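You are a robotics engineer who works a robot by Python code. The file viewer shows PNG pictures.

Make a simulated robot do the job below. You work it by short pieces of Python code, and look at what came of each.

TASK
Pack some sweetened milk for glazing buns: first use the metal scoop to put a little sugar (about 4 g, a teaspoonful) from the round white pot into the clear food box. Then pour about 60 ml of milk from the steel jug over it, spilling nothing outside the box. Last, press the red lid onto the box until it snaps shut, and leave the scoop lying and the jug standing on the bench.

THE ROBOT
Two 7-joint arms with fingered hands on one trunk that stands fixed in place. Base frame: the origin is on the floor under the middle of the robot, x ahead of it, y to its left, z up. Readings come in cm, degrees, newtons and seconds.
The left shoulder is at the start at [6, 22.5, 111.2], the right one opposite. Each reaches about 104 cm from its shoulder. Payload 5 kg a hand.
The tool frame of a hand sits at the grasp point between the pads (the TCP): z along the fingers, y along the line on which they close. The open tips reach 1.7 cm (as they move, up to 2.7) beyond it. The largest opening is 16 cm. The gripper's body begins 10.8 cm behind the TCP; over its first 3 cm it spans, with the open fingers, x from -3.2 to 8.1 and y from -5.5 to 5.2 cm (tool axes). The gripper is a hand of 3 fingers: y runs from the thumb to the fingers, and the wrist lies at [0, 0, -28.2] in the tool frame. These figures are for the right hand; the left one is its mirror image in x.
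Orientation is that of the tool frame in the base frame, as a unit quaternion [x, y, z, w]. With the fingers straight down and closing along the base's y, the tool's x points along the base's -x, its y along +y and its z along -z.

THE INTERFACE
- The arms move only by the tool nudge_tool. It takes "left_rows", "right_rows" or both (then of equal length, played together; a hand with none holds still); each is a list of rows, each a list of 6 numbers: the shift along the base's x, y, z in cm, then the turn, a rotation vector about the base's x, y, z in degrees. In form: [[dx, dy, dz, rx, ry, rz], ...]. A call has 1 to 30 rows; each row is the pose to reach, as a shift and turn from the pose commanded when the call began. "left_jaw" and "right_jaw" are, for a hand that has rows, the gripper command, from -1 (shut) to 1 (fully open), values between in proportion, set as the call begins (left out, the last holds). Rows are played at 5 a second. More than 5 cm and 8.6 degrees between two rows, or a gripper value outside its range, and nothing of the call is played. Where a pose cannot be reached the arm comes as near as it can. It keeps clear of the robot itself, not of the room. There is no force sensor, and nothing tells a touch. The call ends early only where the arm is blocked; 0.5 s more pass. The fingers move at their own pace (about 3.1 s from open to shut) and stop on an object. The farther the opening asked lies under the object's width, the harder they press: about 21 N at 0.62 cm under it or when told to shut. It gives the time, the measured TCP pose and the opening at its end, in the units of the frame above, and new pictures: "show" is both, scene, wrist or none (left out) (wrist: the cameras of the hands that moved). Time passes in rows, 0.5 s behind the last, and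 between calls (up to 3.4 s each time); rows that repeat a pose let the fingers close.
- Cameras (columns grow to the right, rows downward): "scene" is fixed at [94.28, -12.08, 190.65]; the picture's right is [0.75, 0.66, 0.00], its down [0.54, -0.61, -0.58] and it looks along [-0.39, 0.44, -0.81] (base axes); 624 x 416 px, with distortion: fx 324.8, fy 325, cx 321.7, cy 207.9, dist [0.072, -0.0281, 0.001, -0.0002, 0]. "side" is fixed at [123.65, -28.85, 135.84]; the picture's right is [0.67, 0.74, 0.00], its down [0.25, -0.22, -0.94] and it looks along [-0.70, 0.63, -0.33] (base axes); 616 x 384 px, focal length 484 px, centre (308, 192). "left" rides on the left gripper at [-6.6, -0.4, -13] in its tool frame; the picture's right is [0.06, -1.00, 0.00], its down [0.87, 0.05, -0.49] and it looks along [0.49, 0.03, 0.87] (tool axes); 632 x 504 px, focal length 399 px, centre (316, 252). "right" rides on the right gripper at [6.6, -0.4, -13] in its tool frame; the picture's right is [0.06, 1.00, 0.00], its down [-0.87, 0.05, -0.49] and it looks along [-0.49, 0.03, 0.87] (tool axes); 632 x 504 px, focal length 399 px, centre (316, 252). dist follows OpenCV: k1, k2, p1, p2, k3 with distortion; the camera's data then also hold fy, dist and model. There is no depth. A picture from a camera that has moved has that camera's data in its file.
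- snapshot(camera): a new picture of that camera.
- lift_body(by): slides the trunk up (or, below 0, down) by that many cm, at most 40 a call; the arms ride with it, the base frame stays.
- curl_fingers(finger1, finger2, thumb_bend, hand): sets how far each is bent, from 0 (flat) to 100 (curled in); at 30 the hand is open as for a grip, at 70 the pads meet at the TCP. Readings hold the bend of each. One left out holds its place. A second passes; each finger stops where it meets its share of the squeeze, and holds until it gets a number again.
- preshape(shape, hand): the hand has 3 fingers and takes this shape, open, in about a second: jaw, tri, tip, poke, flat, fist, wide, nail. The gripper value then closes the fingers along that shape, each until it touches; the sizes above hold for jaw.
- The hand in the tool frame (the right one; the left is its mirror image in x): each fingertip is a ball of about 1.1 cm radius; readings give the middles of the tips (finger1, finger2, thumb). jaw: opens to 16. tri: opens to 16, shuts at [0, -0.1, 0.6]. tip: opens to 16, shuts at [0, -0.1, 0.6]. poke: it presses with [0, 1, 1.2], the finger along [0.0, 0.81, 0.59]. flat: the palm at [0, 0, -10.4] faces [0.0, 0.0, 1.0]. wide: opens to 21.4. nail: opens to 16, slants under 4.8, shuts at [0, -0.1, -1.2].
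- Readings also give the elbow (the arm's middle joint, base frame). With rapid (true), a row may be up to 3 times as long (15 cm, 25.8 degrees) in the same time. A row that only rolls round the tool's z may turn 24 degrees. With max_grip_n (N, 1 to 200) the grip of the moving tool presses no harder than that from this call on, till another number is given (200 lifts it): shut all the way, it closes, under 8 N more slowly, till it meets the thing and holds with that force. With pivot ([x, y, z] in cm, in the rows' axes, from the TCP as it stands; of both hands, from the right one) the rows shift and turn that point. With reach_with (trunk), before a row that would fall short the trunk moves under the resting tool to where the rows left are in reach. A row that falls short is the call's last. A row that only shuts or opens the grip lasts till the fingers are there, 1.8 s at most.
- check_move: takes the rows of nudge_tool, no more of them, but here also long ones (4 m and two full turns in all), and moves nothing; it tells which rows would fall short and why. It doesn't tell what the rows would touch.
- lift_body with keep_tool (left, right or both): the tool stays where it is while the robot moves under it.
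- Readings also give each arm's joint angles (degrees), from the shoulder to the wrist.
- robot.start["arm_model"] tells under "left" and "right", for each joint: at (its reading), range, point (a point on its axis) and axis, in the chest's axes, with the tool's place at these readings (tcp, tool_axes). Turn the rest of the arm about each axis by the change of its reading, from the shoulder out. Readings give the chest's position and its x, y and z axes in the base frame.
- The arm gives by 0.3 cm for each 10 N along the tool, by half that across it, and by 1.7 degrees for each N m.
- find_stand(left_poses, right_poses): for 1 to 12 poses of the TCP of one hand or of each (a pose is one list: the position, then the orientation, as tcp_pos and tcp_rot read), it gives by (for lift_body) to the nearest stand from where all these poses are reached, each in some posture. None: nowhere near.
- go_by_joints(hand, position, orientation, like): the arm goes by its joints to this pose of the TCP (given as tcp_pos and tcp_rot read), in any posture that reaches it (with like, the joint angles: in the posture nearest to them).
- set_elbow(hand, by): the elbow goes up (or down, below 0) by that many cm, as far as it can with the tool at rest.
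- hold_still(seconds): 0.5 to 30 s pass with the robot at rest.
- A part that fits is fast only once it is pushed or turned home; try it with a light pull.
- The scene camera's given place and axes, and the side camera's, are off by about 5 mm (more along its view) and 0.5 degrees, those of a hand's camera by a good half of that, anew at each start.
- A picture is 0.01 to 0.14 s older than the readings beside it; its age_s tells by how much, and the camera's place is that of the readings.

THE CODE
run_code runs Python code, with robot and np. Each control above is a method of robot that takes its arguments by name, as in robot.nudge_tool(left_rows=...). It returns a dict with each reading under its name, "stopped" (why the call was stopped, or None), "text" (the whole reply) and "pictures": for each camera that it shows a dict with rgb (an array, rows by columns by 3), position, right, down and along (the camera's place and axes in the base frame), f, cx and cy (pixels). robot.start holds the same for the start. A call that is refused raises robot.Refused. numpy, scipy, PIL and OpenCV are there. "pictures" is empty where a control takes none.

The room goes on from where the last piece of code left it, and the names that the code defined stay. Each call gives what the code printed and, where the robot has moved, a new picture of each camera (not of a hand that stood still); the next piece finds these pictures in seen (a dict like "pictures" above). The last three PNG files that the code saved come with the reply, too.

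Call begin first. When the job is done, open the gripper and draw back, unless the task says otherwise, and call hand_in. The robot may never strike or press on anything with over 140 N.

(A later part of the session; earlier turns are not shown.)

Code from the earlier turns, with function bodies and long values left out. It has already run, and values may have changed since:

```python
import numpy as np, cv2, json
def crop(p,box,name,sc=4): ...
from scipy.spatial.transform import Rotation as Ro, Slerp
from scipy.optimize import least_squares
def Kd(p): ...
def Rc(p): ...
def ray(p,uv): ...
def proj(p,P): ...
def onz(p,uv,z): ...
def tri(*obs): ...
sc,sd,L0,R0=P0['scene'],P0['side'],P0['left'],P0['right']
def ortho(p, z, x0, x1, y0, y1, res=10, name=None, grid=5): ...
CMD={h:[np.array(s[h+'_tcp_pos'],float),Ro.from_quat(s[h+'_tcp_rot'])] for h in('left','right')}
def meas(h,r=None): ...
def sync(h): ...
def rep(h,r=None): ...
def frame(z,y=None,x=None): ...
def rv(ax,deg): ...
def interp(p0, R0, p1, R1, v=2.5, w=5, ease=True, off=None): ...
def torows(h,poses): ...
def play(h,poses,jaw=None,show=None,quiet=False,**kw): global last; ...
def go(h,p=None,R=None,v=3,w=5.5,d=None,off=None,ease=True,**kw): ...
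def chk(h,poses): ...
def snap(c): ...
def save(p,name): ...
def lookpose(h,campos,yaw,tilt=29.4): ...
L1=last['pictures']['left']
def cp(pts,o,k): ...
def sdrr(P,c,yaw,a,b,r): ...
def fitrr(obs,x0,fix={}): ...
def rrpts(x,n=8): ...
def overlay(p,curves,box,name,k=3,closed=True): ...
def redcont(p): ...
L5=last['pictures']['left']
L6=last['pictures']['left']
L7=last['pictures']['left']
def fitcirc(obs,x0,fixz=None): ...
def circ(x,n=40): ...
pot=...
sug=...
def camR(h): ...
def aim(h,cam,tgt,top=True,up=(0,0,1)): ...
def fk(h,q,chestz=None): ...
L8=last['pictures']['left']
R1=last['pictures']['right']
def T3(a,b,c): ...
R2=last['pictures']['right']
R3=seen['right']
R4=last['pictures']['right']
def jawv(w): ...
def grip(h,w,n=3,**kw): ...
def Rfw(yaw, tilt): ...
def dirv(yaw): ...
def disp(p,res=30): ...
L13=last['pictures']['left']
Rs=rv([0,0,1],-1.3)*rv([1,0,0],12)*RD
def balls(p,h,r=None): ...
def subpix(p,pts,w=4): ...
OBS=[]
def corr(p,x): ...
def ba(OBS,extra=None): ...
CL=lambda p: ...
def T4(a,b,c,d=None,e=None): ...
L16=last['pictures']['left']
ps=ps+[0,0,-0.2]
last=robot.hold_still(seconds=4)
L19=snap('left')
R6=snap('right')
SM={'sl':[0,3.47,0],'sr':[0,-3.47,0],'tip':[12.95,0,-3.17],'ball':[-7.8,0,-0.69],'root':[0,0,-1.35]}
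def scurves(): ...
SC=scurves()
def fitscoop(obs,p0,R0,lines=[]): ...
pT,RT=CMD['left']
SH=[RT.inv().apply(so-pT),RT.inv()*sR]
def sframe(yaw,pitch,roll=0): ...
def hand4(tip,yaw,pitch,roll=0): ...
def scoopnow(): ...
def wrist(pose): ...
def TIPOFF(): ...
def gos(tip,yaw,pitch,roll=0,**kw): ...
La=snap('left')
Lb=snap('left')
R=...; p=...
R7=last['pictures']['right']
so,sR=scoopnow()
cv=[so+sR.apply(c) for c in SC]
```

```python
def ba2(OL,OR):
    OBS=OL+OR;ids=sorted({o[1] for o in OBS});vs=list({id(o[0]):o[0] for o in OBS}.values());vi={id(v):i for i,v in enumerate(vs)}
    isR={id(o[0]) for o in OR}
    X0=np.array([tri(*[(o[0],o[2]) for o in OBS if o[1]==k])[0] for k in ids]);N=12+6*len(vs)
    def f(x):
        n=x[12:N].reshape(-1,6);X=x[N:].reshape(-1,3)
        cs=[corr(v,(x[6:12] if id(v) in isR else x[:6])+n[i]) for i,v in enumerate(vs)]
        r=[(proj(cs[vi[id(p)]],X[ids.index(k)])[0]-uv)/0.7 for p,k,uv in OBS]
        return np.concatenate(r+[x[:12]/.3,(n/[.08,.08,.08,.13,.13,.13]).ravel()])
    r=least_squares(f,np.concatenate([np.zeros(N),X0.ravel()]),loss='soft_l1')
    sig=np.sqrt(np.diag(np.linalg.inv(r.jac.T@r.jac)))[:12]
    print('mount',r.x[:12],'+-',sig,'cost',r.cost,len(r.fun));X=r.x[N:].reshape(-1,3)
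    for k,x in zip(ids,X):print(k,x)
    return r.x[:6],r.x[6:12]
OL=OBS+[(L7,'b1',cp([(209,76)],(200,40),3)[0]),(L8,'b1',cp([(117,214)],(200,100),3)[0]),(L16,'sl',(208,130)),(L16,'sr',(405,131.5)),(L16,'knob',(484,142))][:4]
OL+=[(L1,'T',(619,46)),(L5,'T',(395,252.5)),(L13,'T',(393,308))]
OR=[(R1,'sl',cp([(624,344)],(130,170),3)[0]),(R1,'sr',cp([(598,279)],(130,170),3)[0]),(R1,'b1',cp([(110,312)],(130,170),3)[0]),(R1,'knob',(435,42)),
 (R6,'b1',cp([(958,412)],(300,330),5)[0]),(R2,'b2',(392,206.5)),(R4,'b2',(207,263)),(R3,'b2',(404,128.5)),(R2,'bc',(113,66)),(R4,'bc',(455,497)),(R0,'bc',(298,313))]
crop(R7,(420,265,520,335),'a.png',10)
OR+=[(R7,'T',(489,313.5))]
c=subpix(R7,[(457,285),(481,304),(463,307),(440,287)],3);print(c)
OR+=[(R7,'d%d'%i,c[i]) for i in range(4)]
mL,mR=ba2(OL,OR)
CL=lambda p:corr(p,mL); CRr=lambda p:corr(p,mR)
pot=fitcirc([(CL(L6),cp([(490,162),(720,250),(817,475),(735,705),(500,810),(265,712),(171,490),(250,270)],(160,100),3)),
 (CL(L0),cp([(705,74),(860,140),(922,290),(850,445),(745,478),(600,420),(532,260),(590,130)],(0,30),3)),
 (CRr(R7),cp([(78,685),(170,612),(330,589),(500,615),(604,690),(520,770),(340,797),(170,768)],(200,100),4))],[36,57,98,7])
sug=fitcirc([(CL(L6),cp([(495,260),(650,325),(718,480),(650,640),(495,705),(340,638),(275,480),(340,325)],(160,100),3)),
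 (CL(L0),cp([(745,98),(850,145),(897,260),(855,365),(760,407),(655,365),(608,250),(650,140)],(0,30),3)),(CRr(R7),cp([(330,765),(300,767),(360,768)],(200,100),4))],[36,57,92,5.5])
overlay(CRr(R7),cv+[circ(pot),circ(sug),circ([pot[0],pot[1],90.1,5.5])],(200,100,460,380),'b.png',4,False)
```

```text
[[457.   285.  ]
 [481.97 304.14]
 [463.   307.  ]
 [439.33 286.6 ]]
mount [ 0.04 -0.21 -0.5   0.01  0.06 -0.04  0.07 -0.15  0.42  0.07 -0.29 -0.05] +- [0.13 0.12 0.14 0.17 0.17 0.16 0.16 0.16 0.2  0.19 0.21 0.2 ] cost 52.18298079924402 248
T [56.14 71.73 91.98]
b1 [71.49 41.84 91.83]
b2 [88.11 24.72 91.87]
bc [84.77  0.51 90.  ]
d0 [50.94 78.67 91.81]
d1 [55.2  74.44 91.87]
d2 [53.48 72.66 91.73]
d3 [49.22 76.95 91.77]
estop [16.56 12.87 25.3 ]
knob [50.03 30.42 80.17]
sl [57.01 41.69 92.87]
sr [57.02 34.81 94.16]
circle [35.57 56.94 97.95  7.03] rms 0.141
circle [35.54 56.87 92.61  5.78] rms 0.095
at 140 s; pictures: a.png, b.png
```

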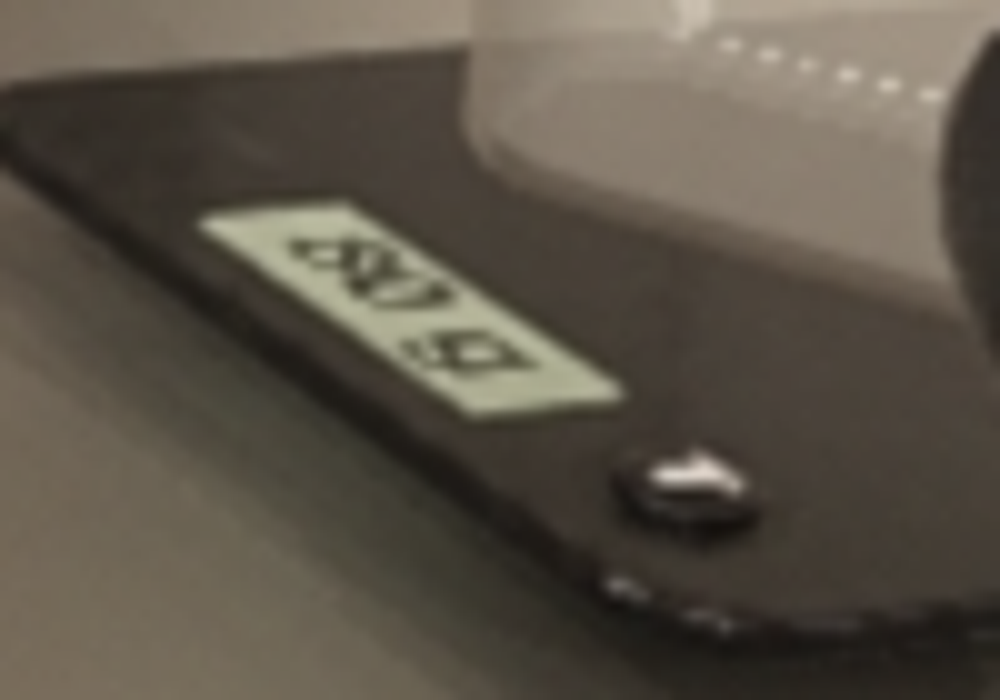

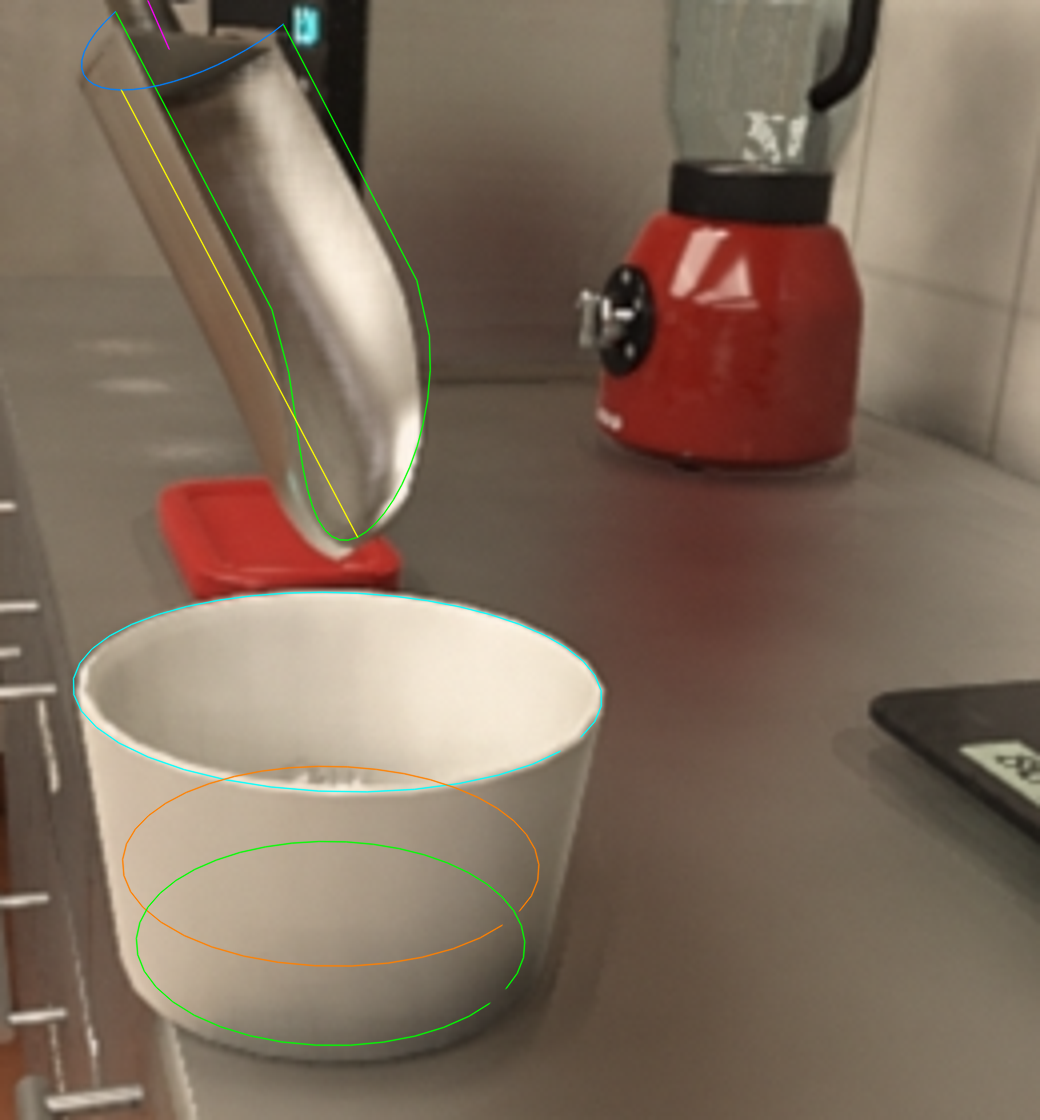

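```python
SM['tip']=[13.15,0,-3.2];SC=scurves()
cb=CL(Lb);c7=CRr(R7)
so,sR=fitscoop([(cb,'sl',cp([(141,420)],(170,0),3)[0],1),(cb,'sr',cp([(660,395)],(170,0),3)[0],1),(cb,'ball',cp([(458,985)],(170,0),3)[0],.3),
 (c7,'sr',cp([(118,27)],(200,100),4)[0],1),(c7,'sl',cp([(275,37)],(200,100),4)[0],1),(c7,'tip',cp([(352,555)],(200,100),4)[0],1)],so,sR,
 [(cb,[0,3.47,0],[5,3.47,0],cp([(52,0)],(170,0),3)[0],.5),(cb,[0,-3.47,0],[5,-3.47,0],cp([(663,0)],(170,0),3)[0],.5)])
print(so,sR.as_euler('ZYX',degrees=True),so+sR.apply(SM['tip']))
pT,RT=CMD['left'];SH=[RT.inv().apply(so-pT),RT.inv()*sR]
cv=[so+sR.apply(c) for c in SC]
overlay(c7,cv,(200,60,400,260),'a.png',4,False);overlay(CRr(R6),[np.array(last['left_tcp_pos'])*0+ (ps+[0,0,5])+Rs.apply(SH[0]+SH[1].apply(c)) for c in SC],(300,330,520,490),'b.png',4,False)
# scoop surface points
a=np.radians(np.linspace(-90,90,25));yy=3.55*np.sin(a);zz=-3.3*np.cos(a);xe=7.6+5.6*np.sqrt(np.cos(a)+1e-9)**1.3
SP=np.vstack([np.stack([xe*t,yy,zz],1) for t in np.linspace(0,1,60)])
PC=np.array([35.55,56.9])
def clear(tip,yaw,pitch):
    Rsc=sframe(yaw,pitch);P=np.array(tip)+Rsc.apply(SP-SM['tip'])
    r=np.linalg.norm(P[:,:2]-PC,axis=1);rin=5.7+(P[:,2]-90.4)*(6.8-5.7)/7.55
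    d=np.where(P[:,2]<97.95,rin-r,np.hypot(P[:,2]-97.95,np.maximum(6.8-r,0)))
    fr=P[:,0]>PC[0]
    return round(d[~fr].min(),2) if (~fr).any() else 9,round(d[fr].min(),2) if fr.any() else 9,round(P[:,2].min()-90.4,2)
path=[(-0.5,94,58),(0,91.6,58),(1.5,91.3,52),(3,91.3,45),(4.3,91.5,39),(5.0,92.2,33),(5.3,93.2,27),(5.5,94.5,20),(5.6,96,12),(5.6,97.8,3),(5.5,100,-8)]
for u,z,th in path:print(u,z,th,clear([PC[0]+u,PC[1],z],0,th))
```

```text
res [-0.57 -0.2   0.95 -0.08  0.32 -1.05 -0.41 -0.59  0.94 -0.35 -0.29 -0.98 -1.56  1.93]
[ 30.91  57.1  114.13] [ 0.72 55.92 -0.22] [ 35.63  57.14 101.45]
-0.5 94 58 (np.float64(3.15), 9, np.float64(3.5))
0 91.6 58 (np.float64(2.3), np.float64(3.01), np.float64(1.1))
1.5 91.3 52 (np.float64(2.35), np.float64(2.71), np.float64(0.8))
3 91.3 45 (np.float64(2.13), np.float64(2.11), np.float64(0.79))
4.3 91.5 39 (np.float64(1.87), np.float64(1.33), np.float64(0.99))
5.0 92.2 33 (np.float64(1.51), np.float64(0.91), np.float64(1.69))
5.3 93.2 27 (np.float64(1.16), np.float64(0.79), np.float64(2.69))
5.5 94.5 20 (np.float64(0.87), np.float64(0.77), np.float64(3.99))
5.6 96 12 (np.float64(0.57), np.float64(0.87), np.float64(5.49))
5.6 97.8 3 (np.float64(0.4), np.float64(1.12), np.float64(7.3))
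5.5 100 -8 (np.float64(0.12), np.float64(2.32), np.float64(7.67))
at 140 s; pictures: a.png, b.png
```

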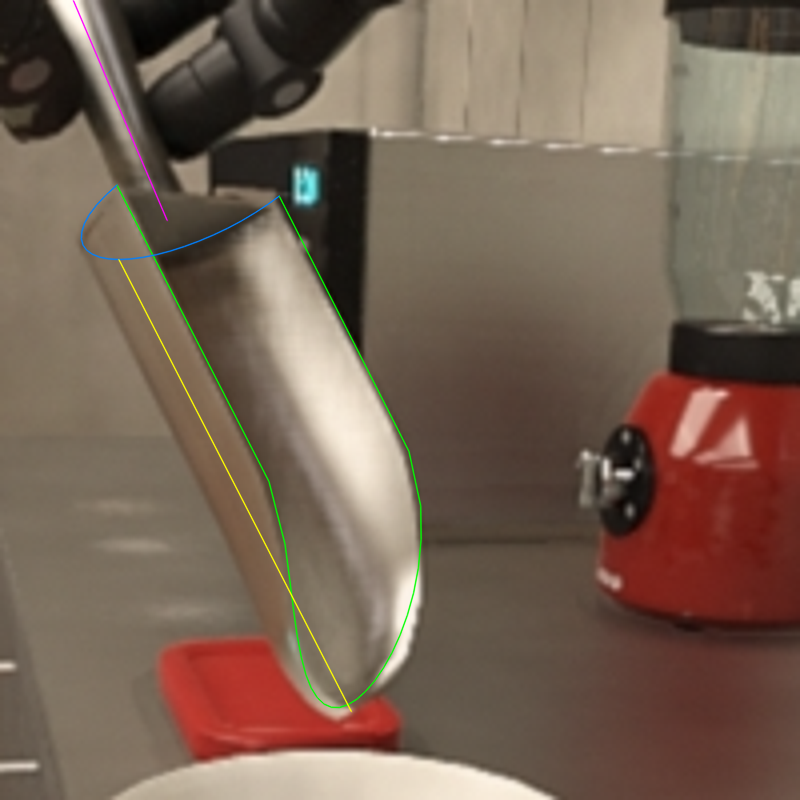

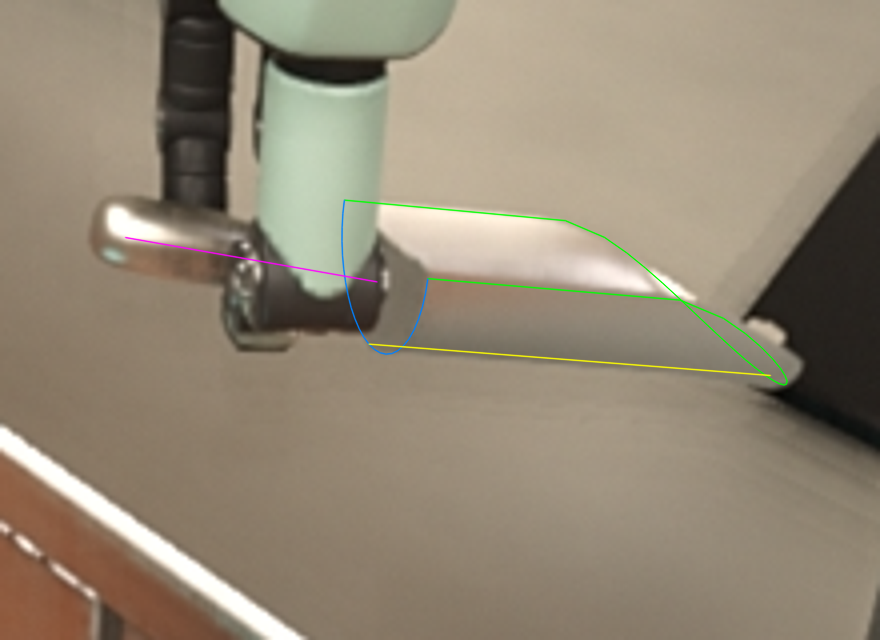

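```python
def spath(keys,yaw=0,step=0.4,wstep=2.0,c=PC):
    out=[];d=dirv(yaw)
    for a,b in zip(keys[:-1],keys[1:]):
        a=np.array(a,float);b=np.array(b,float)
        n=int(np.ceil(max(np.hypot(*(b-a)[:2])/step,abs(b[2]-a[2])/wstep)))
        for i in range(1,n+1):
            u,z,th=a+(b-a)*i/n;out.append(hand4(np.array([c[0],c[1],z])+u*d,yaw,th))
    return out
k1=[(-1.0,94,52),(-0.3,91.7,51),(1.5,91.5,44),(3,91.5,39),(4.2,91.6,35)]
k2=[(4.2,91.6,35),(4.7,92.3,30.5),(4.9,93.2,26),(5.1,94.5,19.5),(5.2,96,12.5),(5.2,97.8,4.5),(5.2,100,-4),(5.2,103,-10)]
for u,z,th in k1+k2:print(u,z,th,clear([PC[0]+u,PC[1],z],0,th))
gos((PC[0]-1,PC[1],94),0,52,v=1.2,w=3)
Ra=snap('right')
play('left',spath(k1),show='wrist');Lc=last['pictures']['left']
Rb=snap('right')
crop(np.hstack([Lb['rgb'][0:380,170:430],Lc['rgb'][0:380,170:430]]),(0,0,520,380),'a.png',2)
crop(np.hstack([Ra['rgb'][130:380,160:380],Rb['rgb'][130:380,160:380]]),(0,0,440,250),'b.png',3)
crop(snap('scene'),(295,120,375,200),'c.png',8)
```

```text
-1.0 94 52 (np.float64(2.04), 9, np.float64(3.5))
-0.3 91.7 51 (np.float64(1.02), 9, np.float64(1.2))
1.5 91.5 44 (np.float64(1.03), np.float64(2.89), np.float64(0.99))
3 91.5 39 (np.float64(1.06), np.float64(2.3), np.float64(0.99))
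4.2 91.6 35 (np.float64(1.01), np.float64(1.5), np.float64(1.09))
4.2 91.6 35 (np.float64(1.01), np.float64(1.5), np.float64(1.09))
4.7 92.3 30.5 (np.float64(0.87), np.float64(1.23), np.float64(1.79))
4.9 93.2 26 (np.float64(0.77), np.float64(1.19), np.float64(2.69))
5.1 94.5 19.5 (np.float64(0.63), np.float64(1.17), np.float64(3.99))
5.2 96 12.5 (np.float64(0.6), np.float64(1.27), np.float64(5.49))
5.2 97.8 4.5 (np.float64(0.69), np.float64(1.52), np.float64(7.3))
5.2 100 -4 (np.float64(1.03), np.float64(2.49), np.float64(8.58))
5.2 103 -10 (np.float64(2.67), np.float64(5.19), np.float64(10.22))
left t 142.7 pos [ 26.26  56.6  109.34] err [-0.02 -0.02  0.16] rerr [0.03 0.24 0.32] open 1.68 J [40.6, 7.6, 21.9, 118.5, -96.3, 114.7, 42.1] elb [13.63, 40.41, 146.53] chest 111.29 stop None
left t 147.1 pos [ 27.3   56.63 103.78] err [-0.1   0.01  0.08] rerr [0.13 0.02 0.13] open 1.68 J [45.1, 2.4, 21.9, 126.9, -85.2, 86.5, 63.8] elb [10.62, 38.79, 148.02] chest 111.29 stop None
at 148 s; pictures: scene, left, side, a.png, b.png, c.png
```

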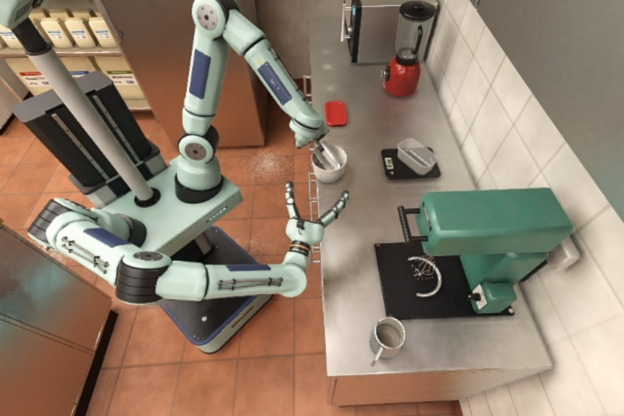

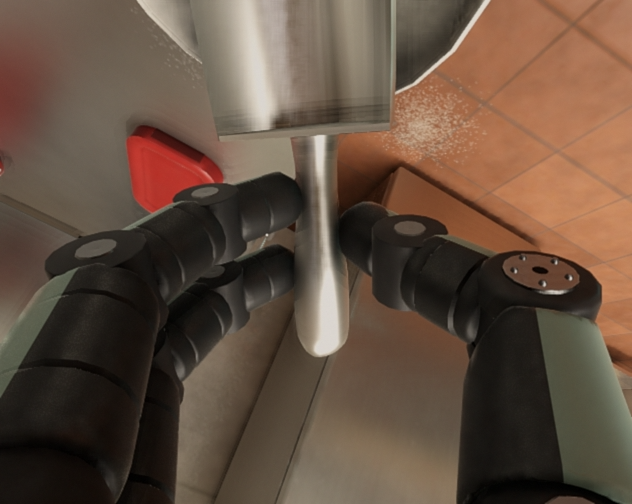

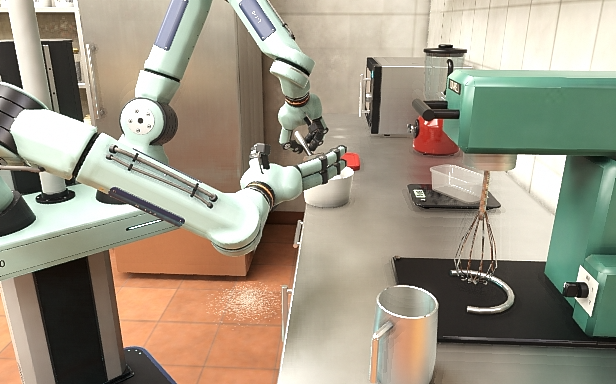

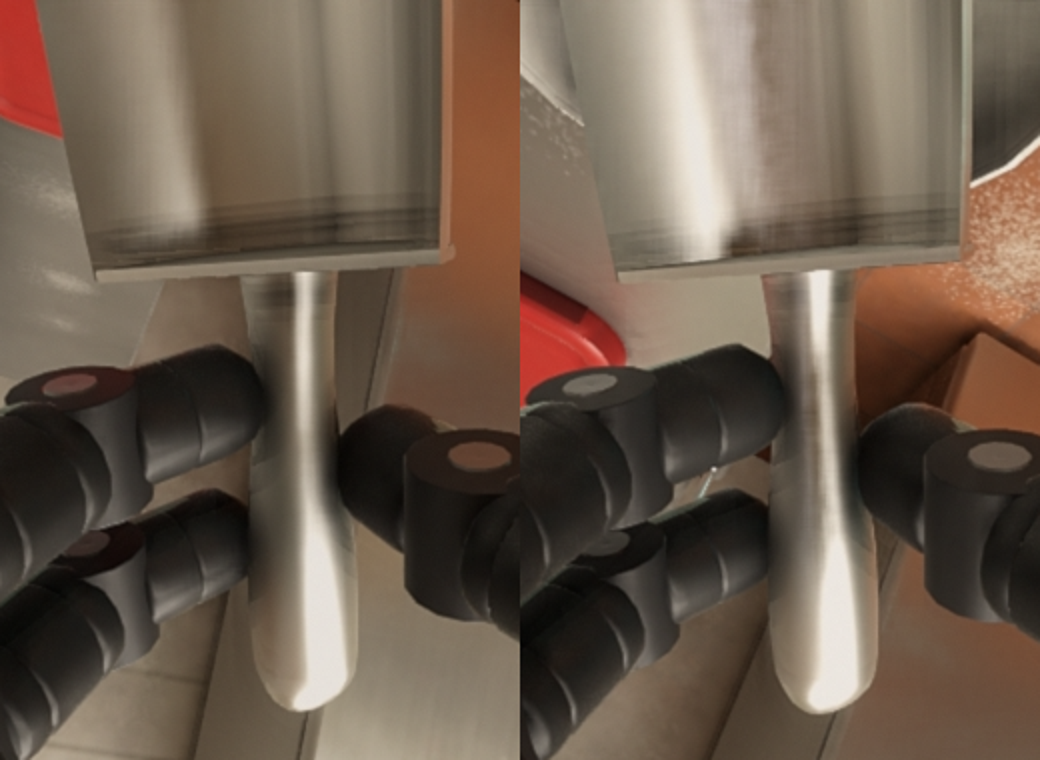

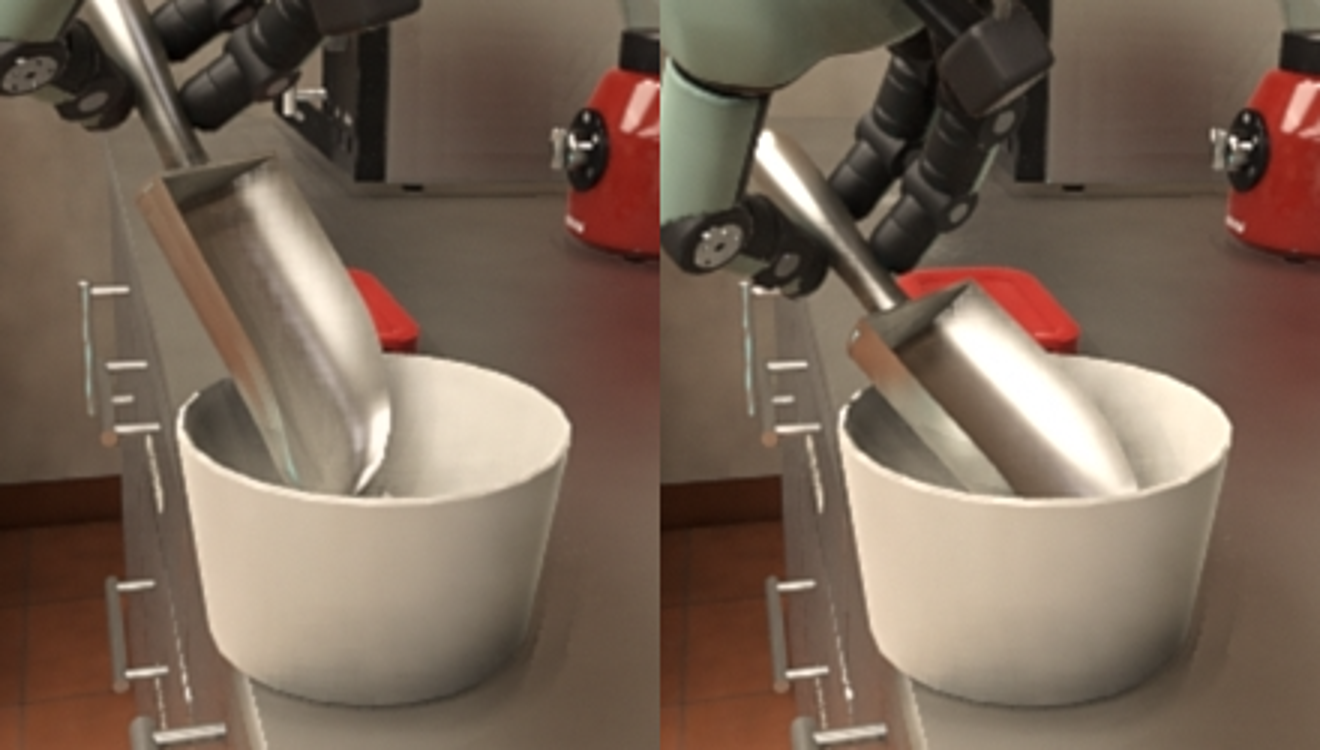

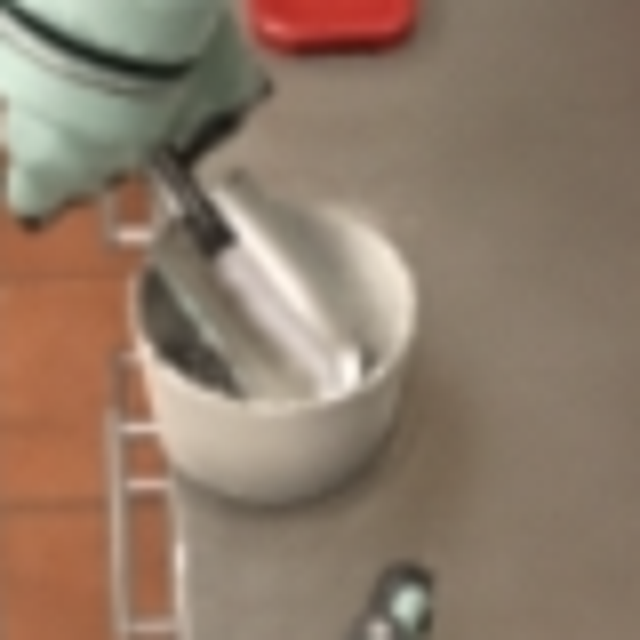

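```python
pth=spath(k2[:-1],step=0.5,wstep=2.5)
print(len(pth));r=robot.check_move(left_rows=torows('left',pth));print(r['text'])
if 'every row' in r['text']:
    play('left',pth,show='wrist')
    Rb=snap('right');crop(Rb,(160,150,400,350),'b.png',4)
    crop(snap('scene'),(295,120,375,200),'c.png',8)
```

```text
20
left hand would fall short: row 19, 20 (row 19: joint 4 at its end (1 is at the shoulder); short by 0.4 cm and 2.0 degrees; the last pose is in reach with the trunk moved by -5.0 cm; with reach_with the robot looks for a place from which the rows are in reach)
left fingertips at the last pose, as now bent (base frame): [[25.1, 57.8, 102.2], [22.2, 58.4, 101.9], [23.6, 55.0, 100.4]]
at 152 s; pictures: scene, side
```

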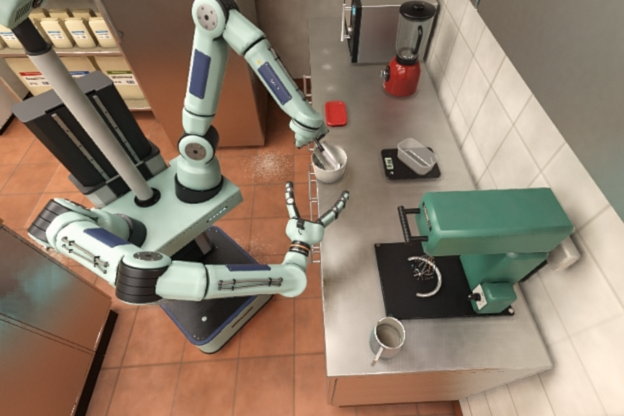

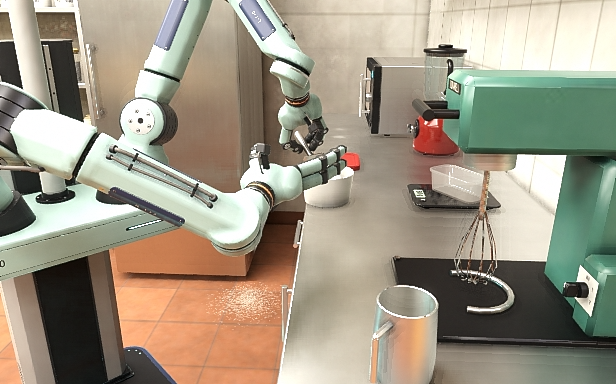

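```python
def spath(keys,step=0.4,wstep=2.0,c=PC):
    out=[]
    for a,b in zip(keys[:-1],keys[1:]):
        a=np.array(a,float);b=np.array(b,float)
        n=int(np.ceil(max(np.hypot(*(b-a)[:2])/step,np.hypot(*(b-a)[2:4])/wstep)))
        for i in range(1,n+1):
            u,z,th,yaw=a+(b-a)*i/n;out.append(hand4(np.array([c[0],c[1],z])+u*dirv(yaw),yaw,th))
    return out
k2=[(4.2,91.6,35,0),(4.7,92.3,30.5,0),(4.9,93.2,26,0),(5.1,94.5,19.5,-2),(5.2,96,12.5,-8),(5.2,97.8,4.5,-16),(5.2,100,-4,-24)]
pth=spath(k2,step=0.5,wstep=2.5)
print(len(pth));r=robot.check_move(left_rows=torows('left',pth[:30]));print(r['text'])
if 'every row' in r['text']:
    play('left',pth,show='wrist')
    Rb=snap('right');crop(Rb,(160,150,400,350),'b.png',4)
    crop(snap('scene'),(295,120,375,200),'c.png',8)
```

```text
21
every row is in reach
left fingertips at the last pose, as now bent (base frame): [[26.4, 61.9, 102.2], [24.0, 63.7, 101.9], [23.9, 60.0, 100.4]]
left t 160.2 pos [ 24.63  61.62 101.72] err [0.17 0.09 0.09] rerr [0.14 0.   0.31] open 1.68 J [26.6, -22.0, -33.3, 140.3, -47.3, 15.8, 29.9] elb [-5.79, 32.31, 148.44] chest 111.27 stop None
at 161 s; pictures: scene, left, side, b.png, c.png
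```

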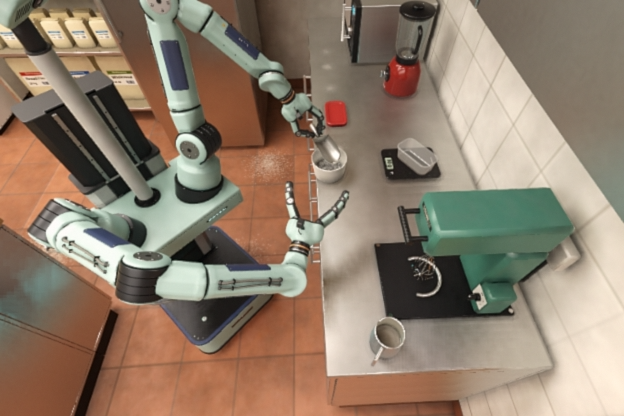

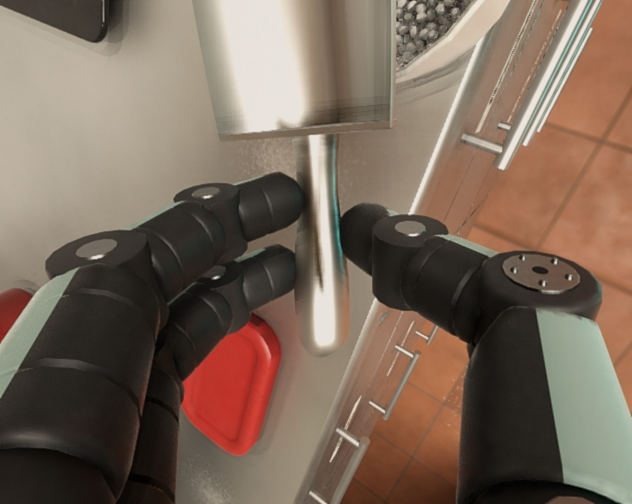

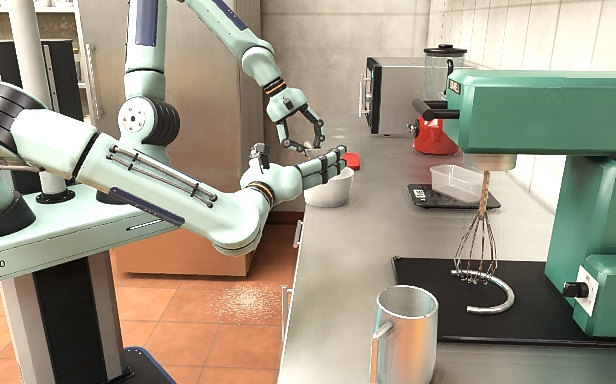

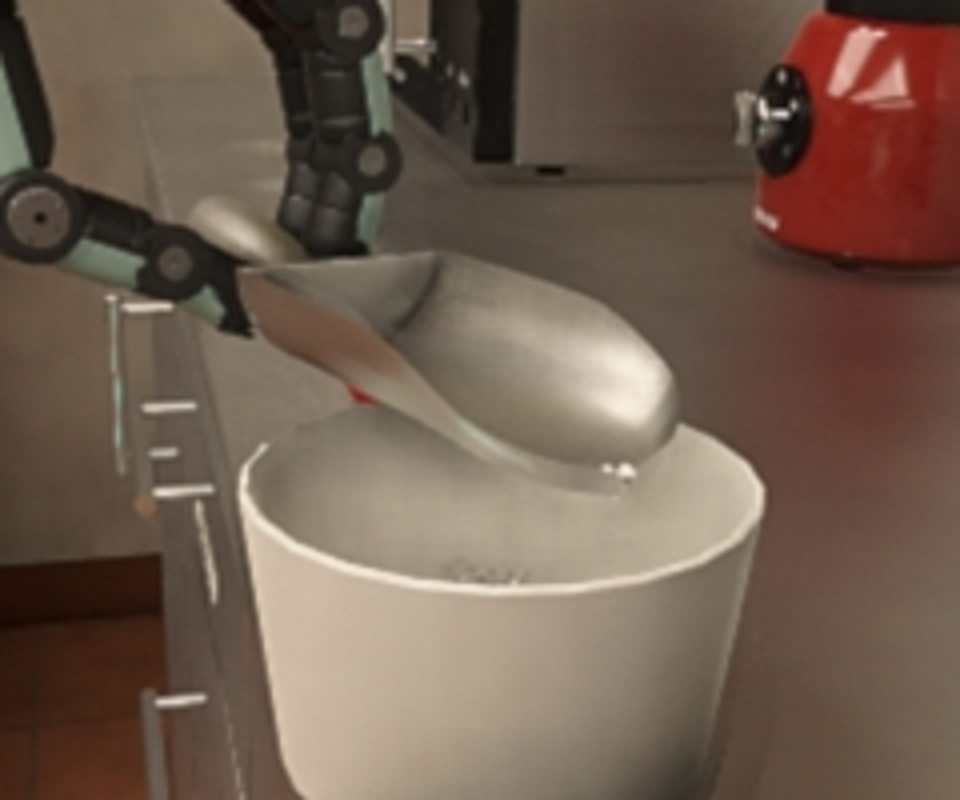

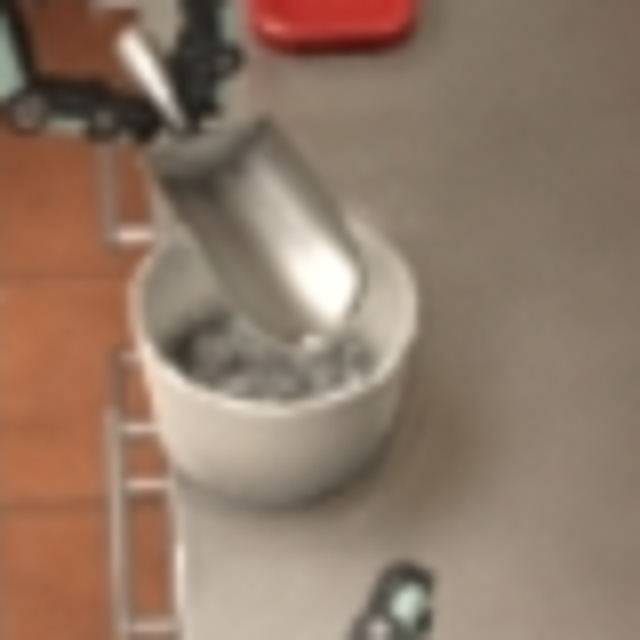

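```python
gos((PC[0]+3,PC[1]-1,101),-20,10,v=1,w=2.5)
p,R=aim('right',np.array([54,24,123.]),[38,57,97],top=True);print(p,wrist((p,R)))
go('right',p,R)
last=robot.lift_body(by=-12,keep_tool='both');print(last['text'])
rep('left');rep('right')
YW=-10
k1=[(-1.5,94,50,YW),(-1,91.2,52,YW),(1.5,90.95,43.5,YW),(3,90.95,39,YW),(4.6,91.1,34,YW),(5.3,91.6,30.8,YW)]
k2=[(5.3,91.6,30.8,YW),(5.65,92.5,26.5,YW),(5.85,93.5,21.8,YW),(6.0,94.5,17.3,YW),(6.2,96,10.5,YW),(6.4,97.8,2.5,YW),(6.3,99,-3,YW),(5.8,101,-9,YW)]
for u,z,th,y in k1+k2:print(u,z,th,clear([PC[0]+u,PC[1],z],0,th))
chk('left',[hand4(np.array([PC[0],PC[1],z])+u*dirv(y),y,th) for u,z,th,y in [(-1,100,50,YW)]+k1+k2])
```

```text
left t 166.7 pos [ 23.06  61.15 106.87] err [-0.07 -0.07  0.12] rerr [-0.15  0.22  0.14] open 1.68 J [40.7, -23.8, -8.5, 136.8, -60.9, 37.5, 38.1] elb [-4.23, 28.24, 149.98] chest 111.27 stop None
[ 49.02  35.2  115.09] [ 61.25   9.96 118.01]
right t 168.3 pos [ 49.12  35.28 115.17] err [0.1  0.08 0.08] rerr [ 0.04  0.06 -0.3 ] open 16.01 J [-22.5, 59.9, 14.3, 75.7, -95.1, -75.8, 172.1] elb [39.42, -14.29, 132.27] chest 111.28 stop None
time: 169.3
left_tcp_pos: [23.08, 61.16, 106.85]
left_tcp_rot: [0.226, 0.942, 0.249, 0.017]
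left_opening: 1.64
left_shape: jaw
left_bend: [70.0, 68.0, 65.0]
left_fingertips: [[-1.45, 1.28, 0.61], [1.52, 1.6, 0.53], [0.01, -2.11, 0.44]]
left_joint angles: [40.7, -23.9, -8.4, 136.7, -60.7, 37.7, 37.9]
left_elbow: [-3.84, 28.35, 149.78]
right_tcp_pos: [49.11, 35.3, 115.12]
right_tcp_rot: [0.396, 0.629, 0.356, -0.567]
right_opening: 16.01
right_shape: jaw
right_bend: [30.0, 30.0, 30.0]
right_fingertips: [[1.51, 8.98, 0.64], [-1.52, 8.92, 0.6], [0.06, -9.18, 0.5]]
right_joint angles: [-24.9, 59.5, 10.0, 75.5, -90.9, -78.7, 172.3]
right_elbow: [38.97, -13.22, 132.59]
right hand out of reach, approached as far as the arm can: row 1
trunk travel left (down, up): [-49.8, 9.2]
chest position: [0.01, -0.04, 111.15]
chest axes: [[1.0, 0.0, -0.0001], [0.0, 1.0, -0.0002], [0.0001, 0.0002, 1.0]]
left t 169.3 pos [ 23.08  61.16 106.85] err [-0.05 -0.06  0.1 ] rerr [-0.04  0.19  0.14] open 1.64 J [40.7, -23.9, -8.4, 136.7, -60.7, 37.7, 37.9] elb [-3.84, 28.35, 149.78] chest 111.15 stop None
right t 169.3 pos [ 49.11  35.3  115.12] err [0.09 0.1  0.03] rerr [-0.07  0.04 -0.19] open 16.01 J [-24.9, 59.5, 10.0, 75.5, -90.9, -78.7, 172.3] elb [38.97, -13.22, 132.59] chest 111.15 stop None
-1.5 94 50 (np.float64(1.42), 9, np.float64(3.5))
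-1 91.2 52 (np.float64(0.31), 9, np.float64(0.7))
1.5 90.95 43.5 (np.float64(0.54), np.float64(2.82), np.float64(0.44))
3 90.95 39 (np.float64(0.63), np.float64(2.21), np.float64(0.44))
4.6 91.1 34 (np.float64(0.61), np.float64(1.1), np.float64(0.59))
5.3 91.6 30.8 (np.float64(0.81), np.float64(0.56), np.float64(1.09))
5.3 91.6 30.8 (np.float64(0.81), np.float64(0.56), np.float64(1.09))
5.65 92.5 26.5 (np.float64(0.72), np.float64(0.34), np.float64(1.99))
5.85 93.5 21.8 (np.float64(0.53), np.float64(0.28), np.float64(2.99))
6.0 94.5 17.3 (np.float64(0.42), np.float64(0.26), np.float64(3.99))
6.2 96 10.5 (np.float64(0.35), np.float64(0.27), np.float64(5.49))
6.4 97.8 2.5 (np.float64(0.33), np.float64(0.32), np.float64(7.3))
6.3 99 -3 (np.float64(0.26), np.float64(1.05), np.float64(7.81))
5.8 101 -9 (np.float64(0.89), np.float64(3.1), np.float64(8.44))
every row is in reach
left fingertips at the last pose, as now bent (base frame): [[25.9, 59.5, 101.8], [23.1, 60.6, 101.3], [24.1, 56.9, 99.9]]
at 170 s; pictures: scene, right, left, side
```

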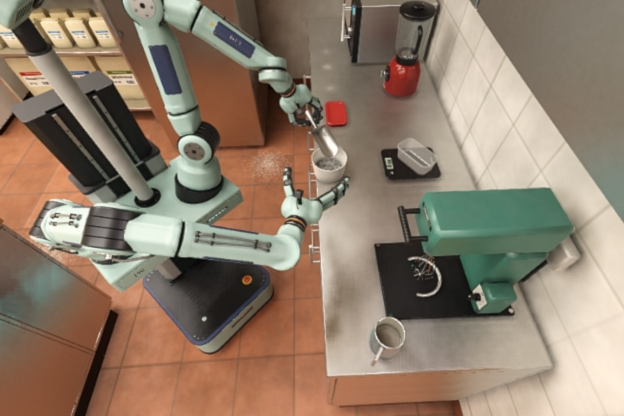

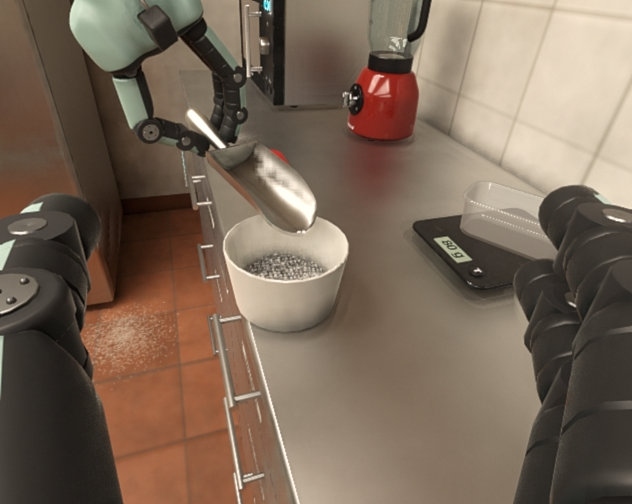

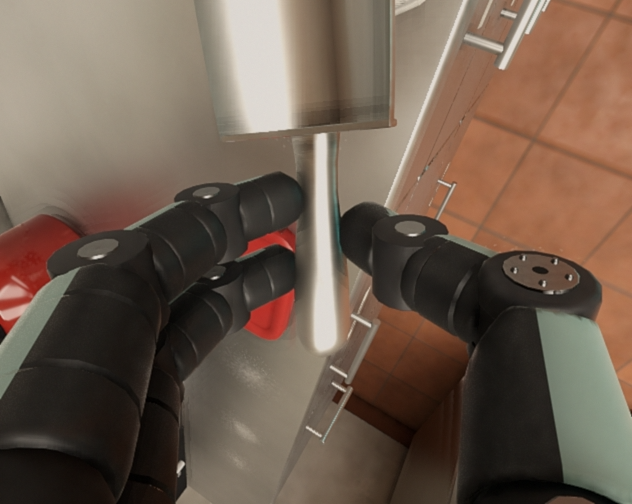

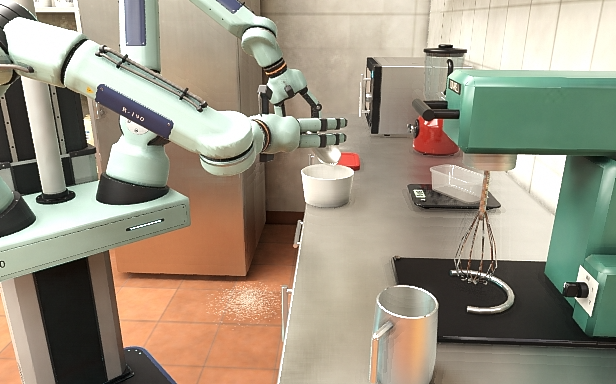

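```python
p,R=aim('right',np.array([53,24,123.]),[38,57,97],top=True,up=(0.7,0.3,1));print(p,wrist((p,R)),(CMD['right'][1].inv()*R).as_rotvec(degrees=True))
p2,R2_=aim('right',np.array([53,24,123.]),[38,57,97],top=True,up=(-0.7,-0.3,1));print(p2,wrist((p2,R2_)),(CMD['right'][1].inv()*R2_).as_rotvec(degrees=True))
if (CMD['right'][1].inv()*R).as_rotvec()[2]>0:p,R=p2,R2_
chk('right',[(p,R)])
Ld=seen['left']
crop(np.hstack([L19['rgb'][0:380,170:430],Lc['rgb'][0:380,170:430],Ld['rgb'][0:380,170:430]]),(0,0,780,380),'a.png',2)
so,sR=scoopnow();overlay(CRr(seen['right']),[so+sR.apply(c) for c in SC]+[circ(pot)],(170,90,370,290),'b.png',5,False)
```

```text
[ 48.72  35.17 114.66] [ 50.73   7.73 120.82] [-22.81   0.14  38.  ]
[ 47.8   35.11 115.11] [ 67.07  15.44 121.17] [ 19.75  -0.73 -37.05]
every row is in reach
right fingertips at the last pose, as now bent (base frame): [[51.2, 41.1, 121.1], [52.8, 41.9, 118.7], [42.9, 29.4, 109.9]]
at 173 s; pictures: scene, side, a.png, b.png
```

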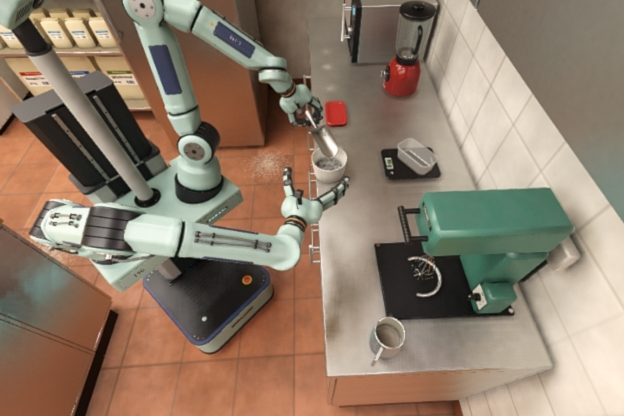

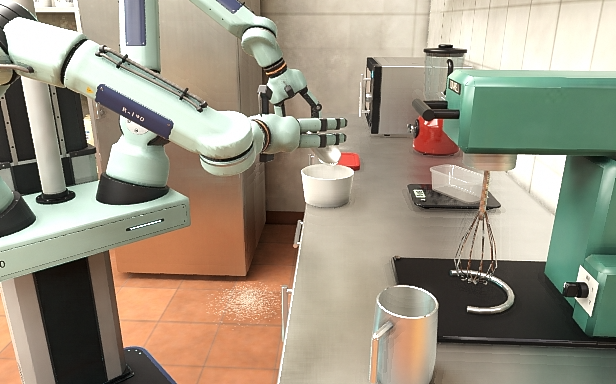

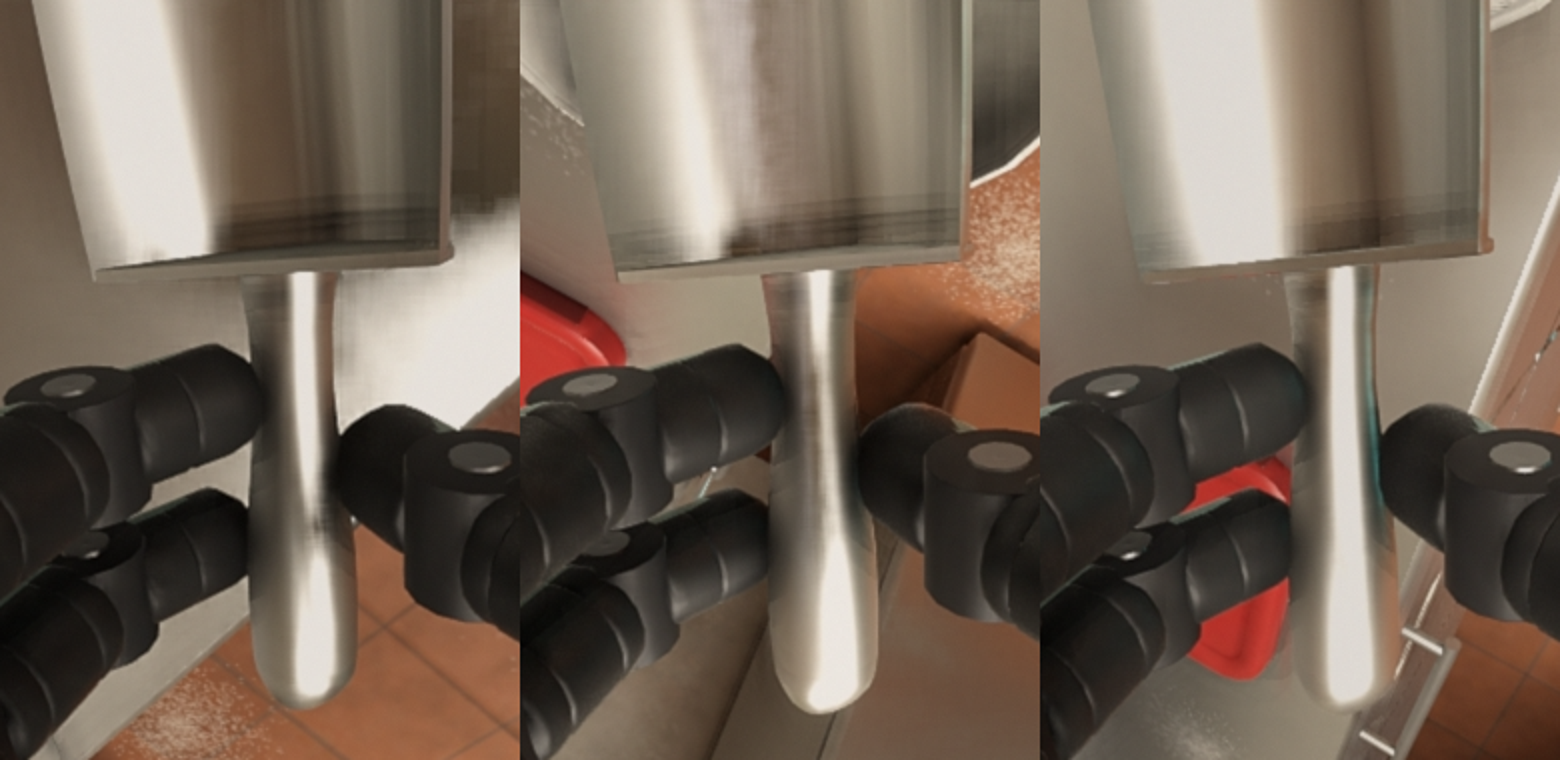

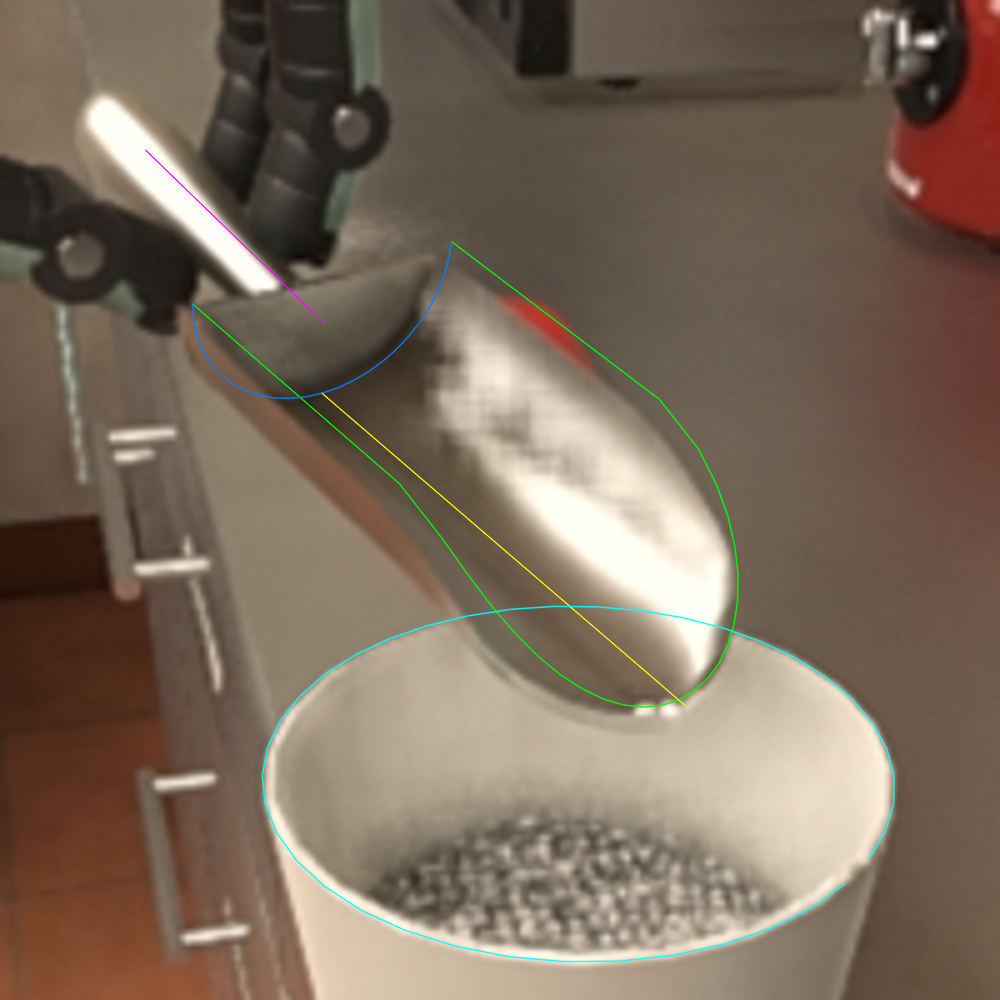

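```python
Rd=seen['right']
def refit(Lp,sl,sr,ball,Rp_,rsr,rsl,rtip):
    global SH
    so,sR=scoopnow();cb=CL(Lp);c7=CRr(Rp_)
    o=[(cb,'sl',sl,1),(cb,'sr',sr,1),(cb,'ball',ball,.3)]
    if rsr:o.append((c7,'sr',rsr,1))
    if rsl:o.append((c7,'sl',rsl,1))
    if rtip:o.append((c7,'tip',rtip,1))
    so,sR=fitscoop(o,so,sR)
    print(so,sR.as_euler('ZYX',degrees=True),so+sR.apply(SM['tip']))
    pT,RT=CMD['left'];SH=[RT.inv().apply(so-pT),RT.inv()*sR]
refit(Ld,cp([(1141-1040,274)],(170,0),2)[0],cp([(1478-1040,254)],(170,0),2)[0],cp([(1345-1040,657)],(170,0),2)[0],Rd,cp([(180,308)],(170,90),5)[0],cp([(435,256)],(170,90),5)[0],cp([(668,724)],(170,90),5)[0])
p,R=aim('right',np.array([47,2,120.]),[58,38,94],top=True);print(p,wrist((p,R)))
go('right',d=[0,-10,0]);go('right',p,R)
gos((PC[0]+2,PC[1],97),-10,45,v=1.5,w=4)
gos((PC[0]+2,PC[1],103),-10,40,v=1.5,w=4)
gos((64,40,100),-0.5,0,-10,v=2.5,w=4)
gos((69.6,37.7,92.5),-0.5,0,-10,v=1.5,w=4,show='wrist')
Re=snap('right');so,sR=scoopnow();overlay(CRr(Re),[so+sR.apply(c) for c in SC],(190,170,470,320),'b.png',4,False)
```

```text
res [ 0.69  0.34  0.72  0.1  -0.01 -0.99  1.89 -1.36  2.17 -1.69  0.05  0.43]
[ 26.78  60.15 106.33] [-19.54  12.98  -2.03] [ 38.14  56.   100.26]
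[ 50.99  13.69 112.24] [ 42.78 -13.17 114.81]
right t 178.1 pos [ 49.09  25.16 115.2 ] err [ 0.07 -0.04  0.11] rerr [ 0.04  0.07 -0.08] open 16.01 J [-16.9, 51.1, 9.4, 87.4, -91.3, -84.2, 169.2] elb [37.79, -20.1, 135.35] chest 111.15 stop None
right t 180.9 pos [ 51.15  13.78 112.23] err [ 0.16  0.09 -0.01] rerr [-0.16 -0.01 -0.22] open 16.01 J [-11.5, 30.0, 4.6, 131.7, -47.4, -63.6, 117.8] elb [28.87, -29.2, 143.53] chest 110.79 stop None
left t 184.1 pos [ 27.61  58.42 111.14] err [-0.02 -0.03  0.22] rerr [-0.06 -0.01 -0.07] open 1.6 J [45.5, -4.1, 24.9, 123.7, -89.7, 93.9, 42.8] elb [7.89, 35.8, 148.98] chest 110.79 stop None
left t 186.1 pos [ 26.46  58.69 116.18] err [-0.02  0.04  0.19] rerr [ 0.07  0.17 -0.1 ] open 1.6 J [45.0, -12.2, 22.4, 121.0, -83.8, 91.7, 35.0] elb [3.49, 31.68, 150.31] chest 110.79 stop None
left t 191.9 pos [ 47.    40.36 102.82] err [-0.07 -0.07  0.08] rerr [-0.1   0.06  0.05] open 1.6 J [30.8, 4.7, 30.1, 127.3, -75.5, 60.9, 106.4] elb [12.58, 37.72, 147.78] chest 110.79 stop None
left t 194.5 pos [52.7  38.16 95.56] err [0.03 0.03 0.32] rerr [-0.   -0.54  0.06] open 1.37 J [28.7, 21.1, 31.1, 123.4, -90.8, 63.4, 121.7] elb [22.48, 41.19, 142.82] chest 110.98 stop None
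at 194 s; pictures: scene, right, left, side, b.png
```

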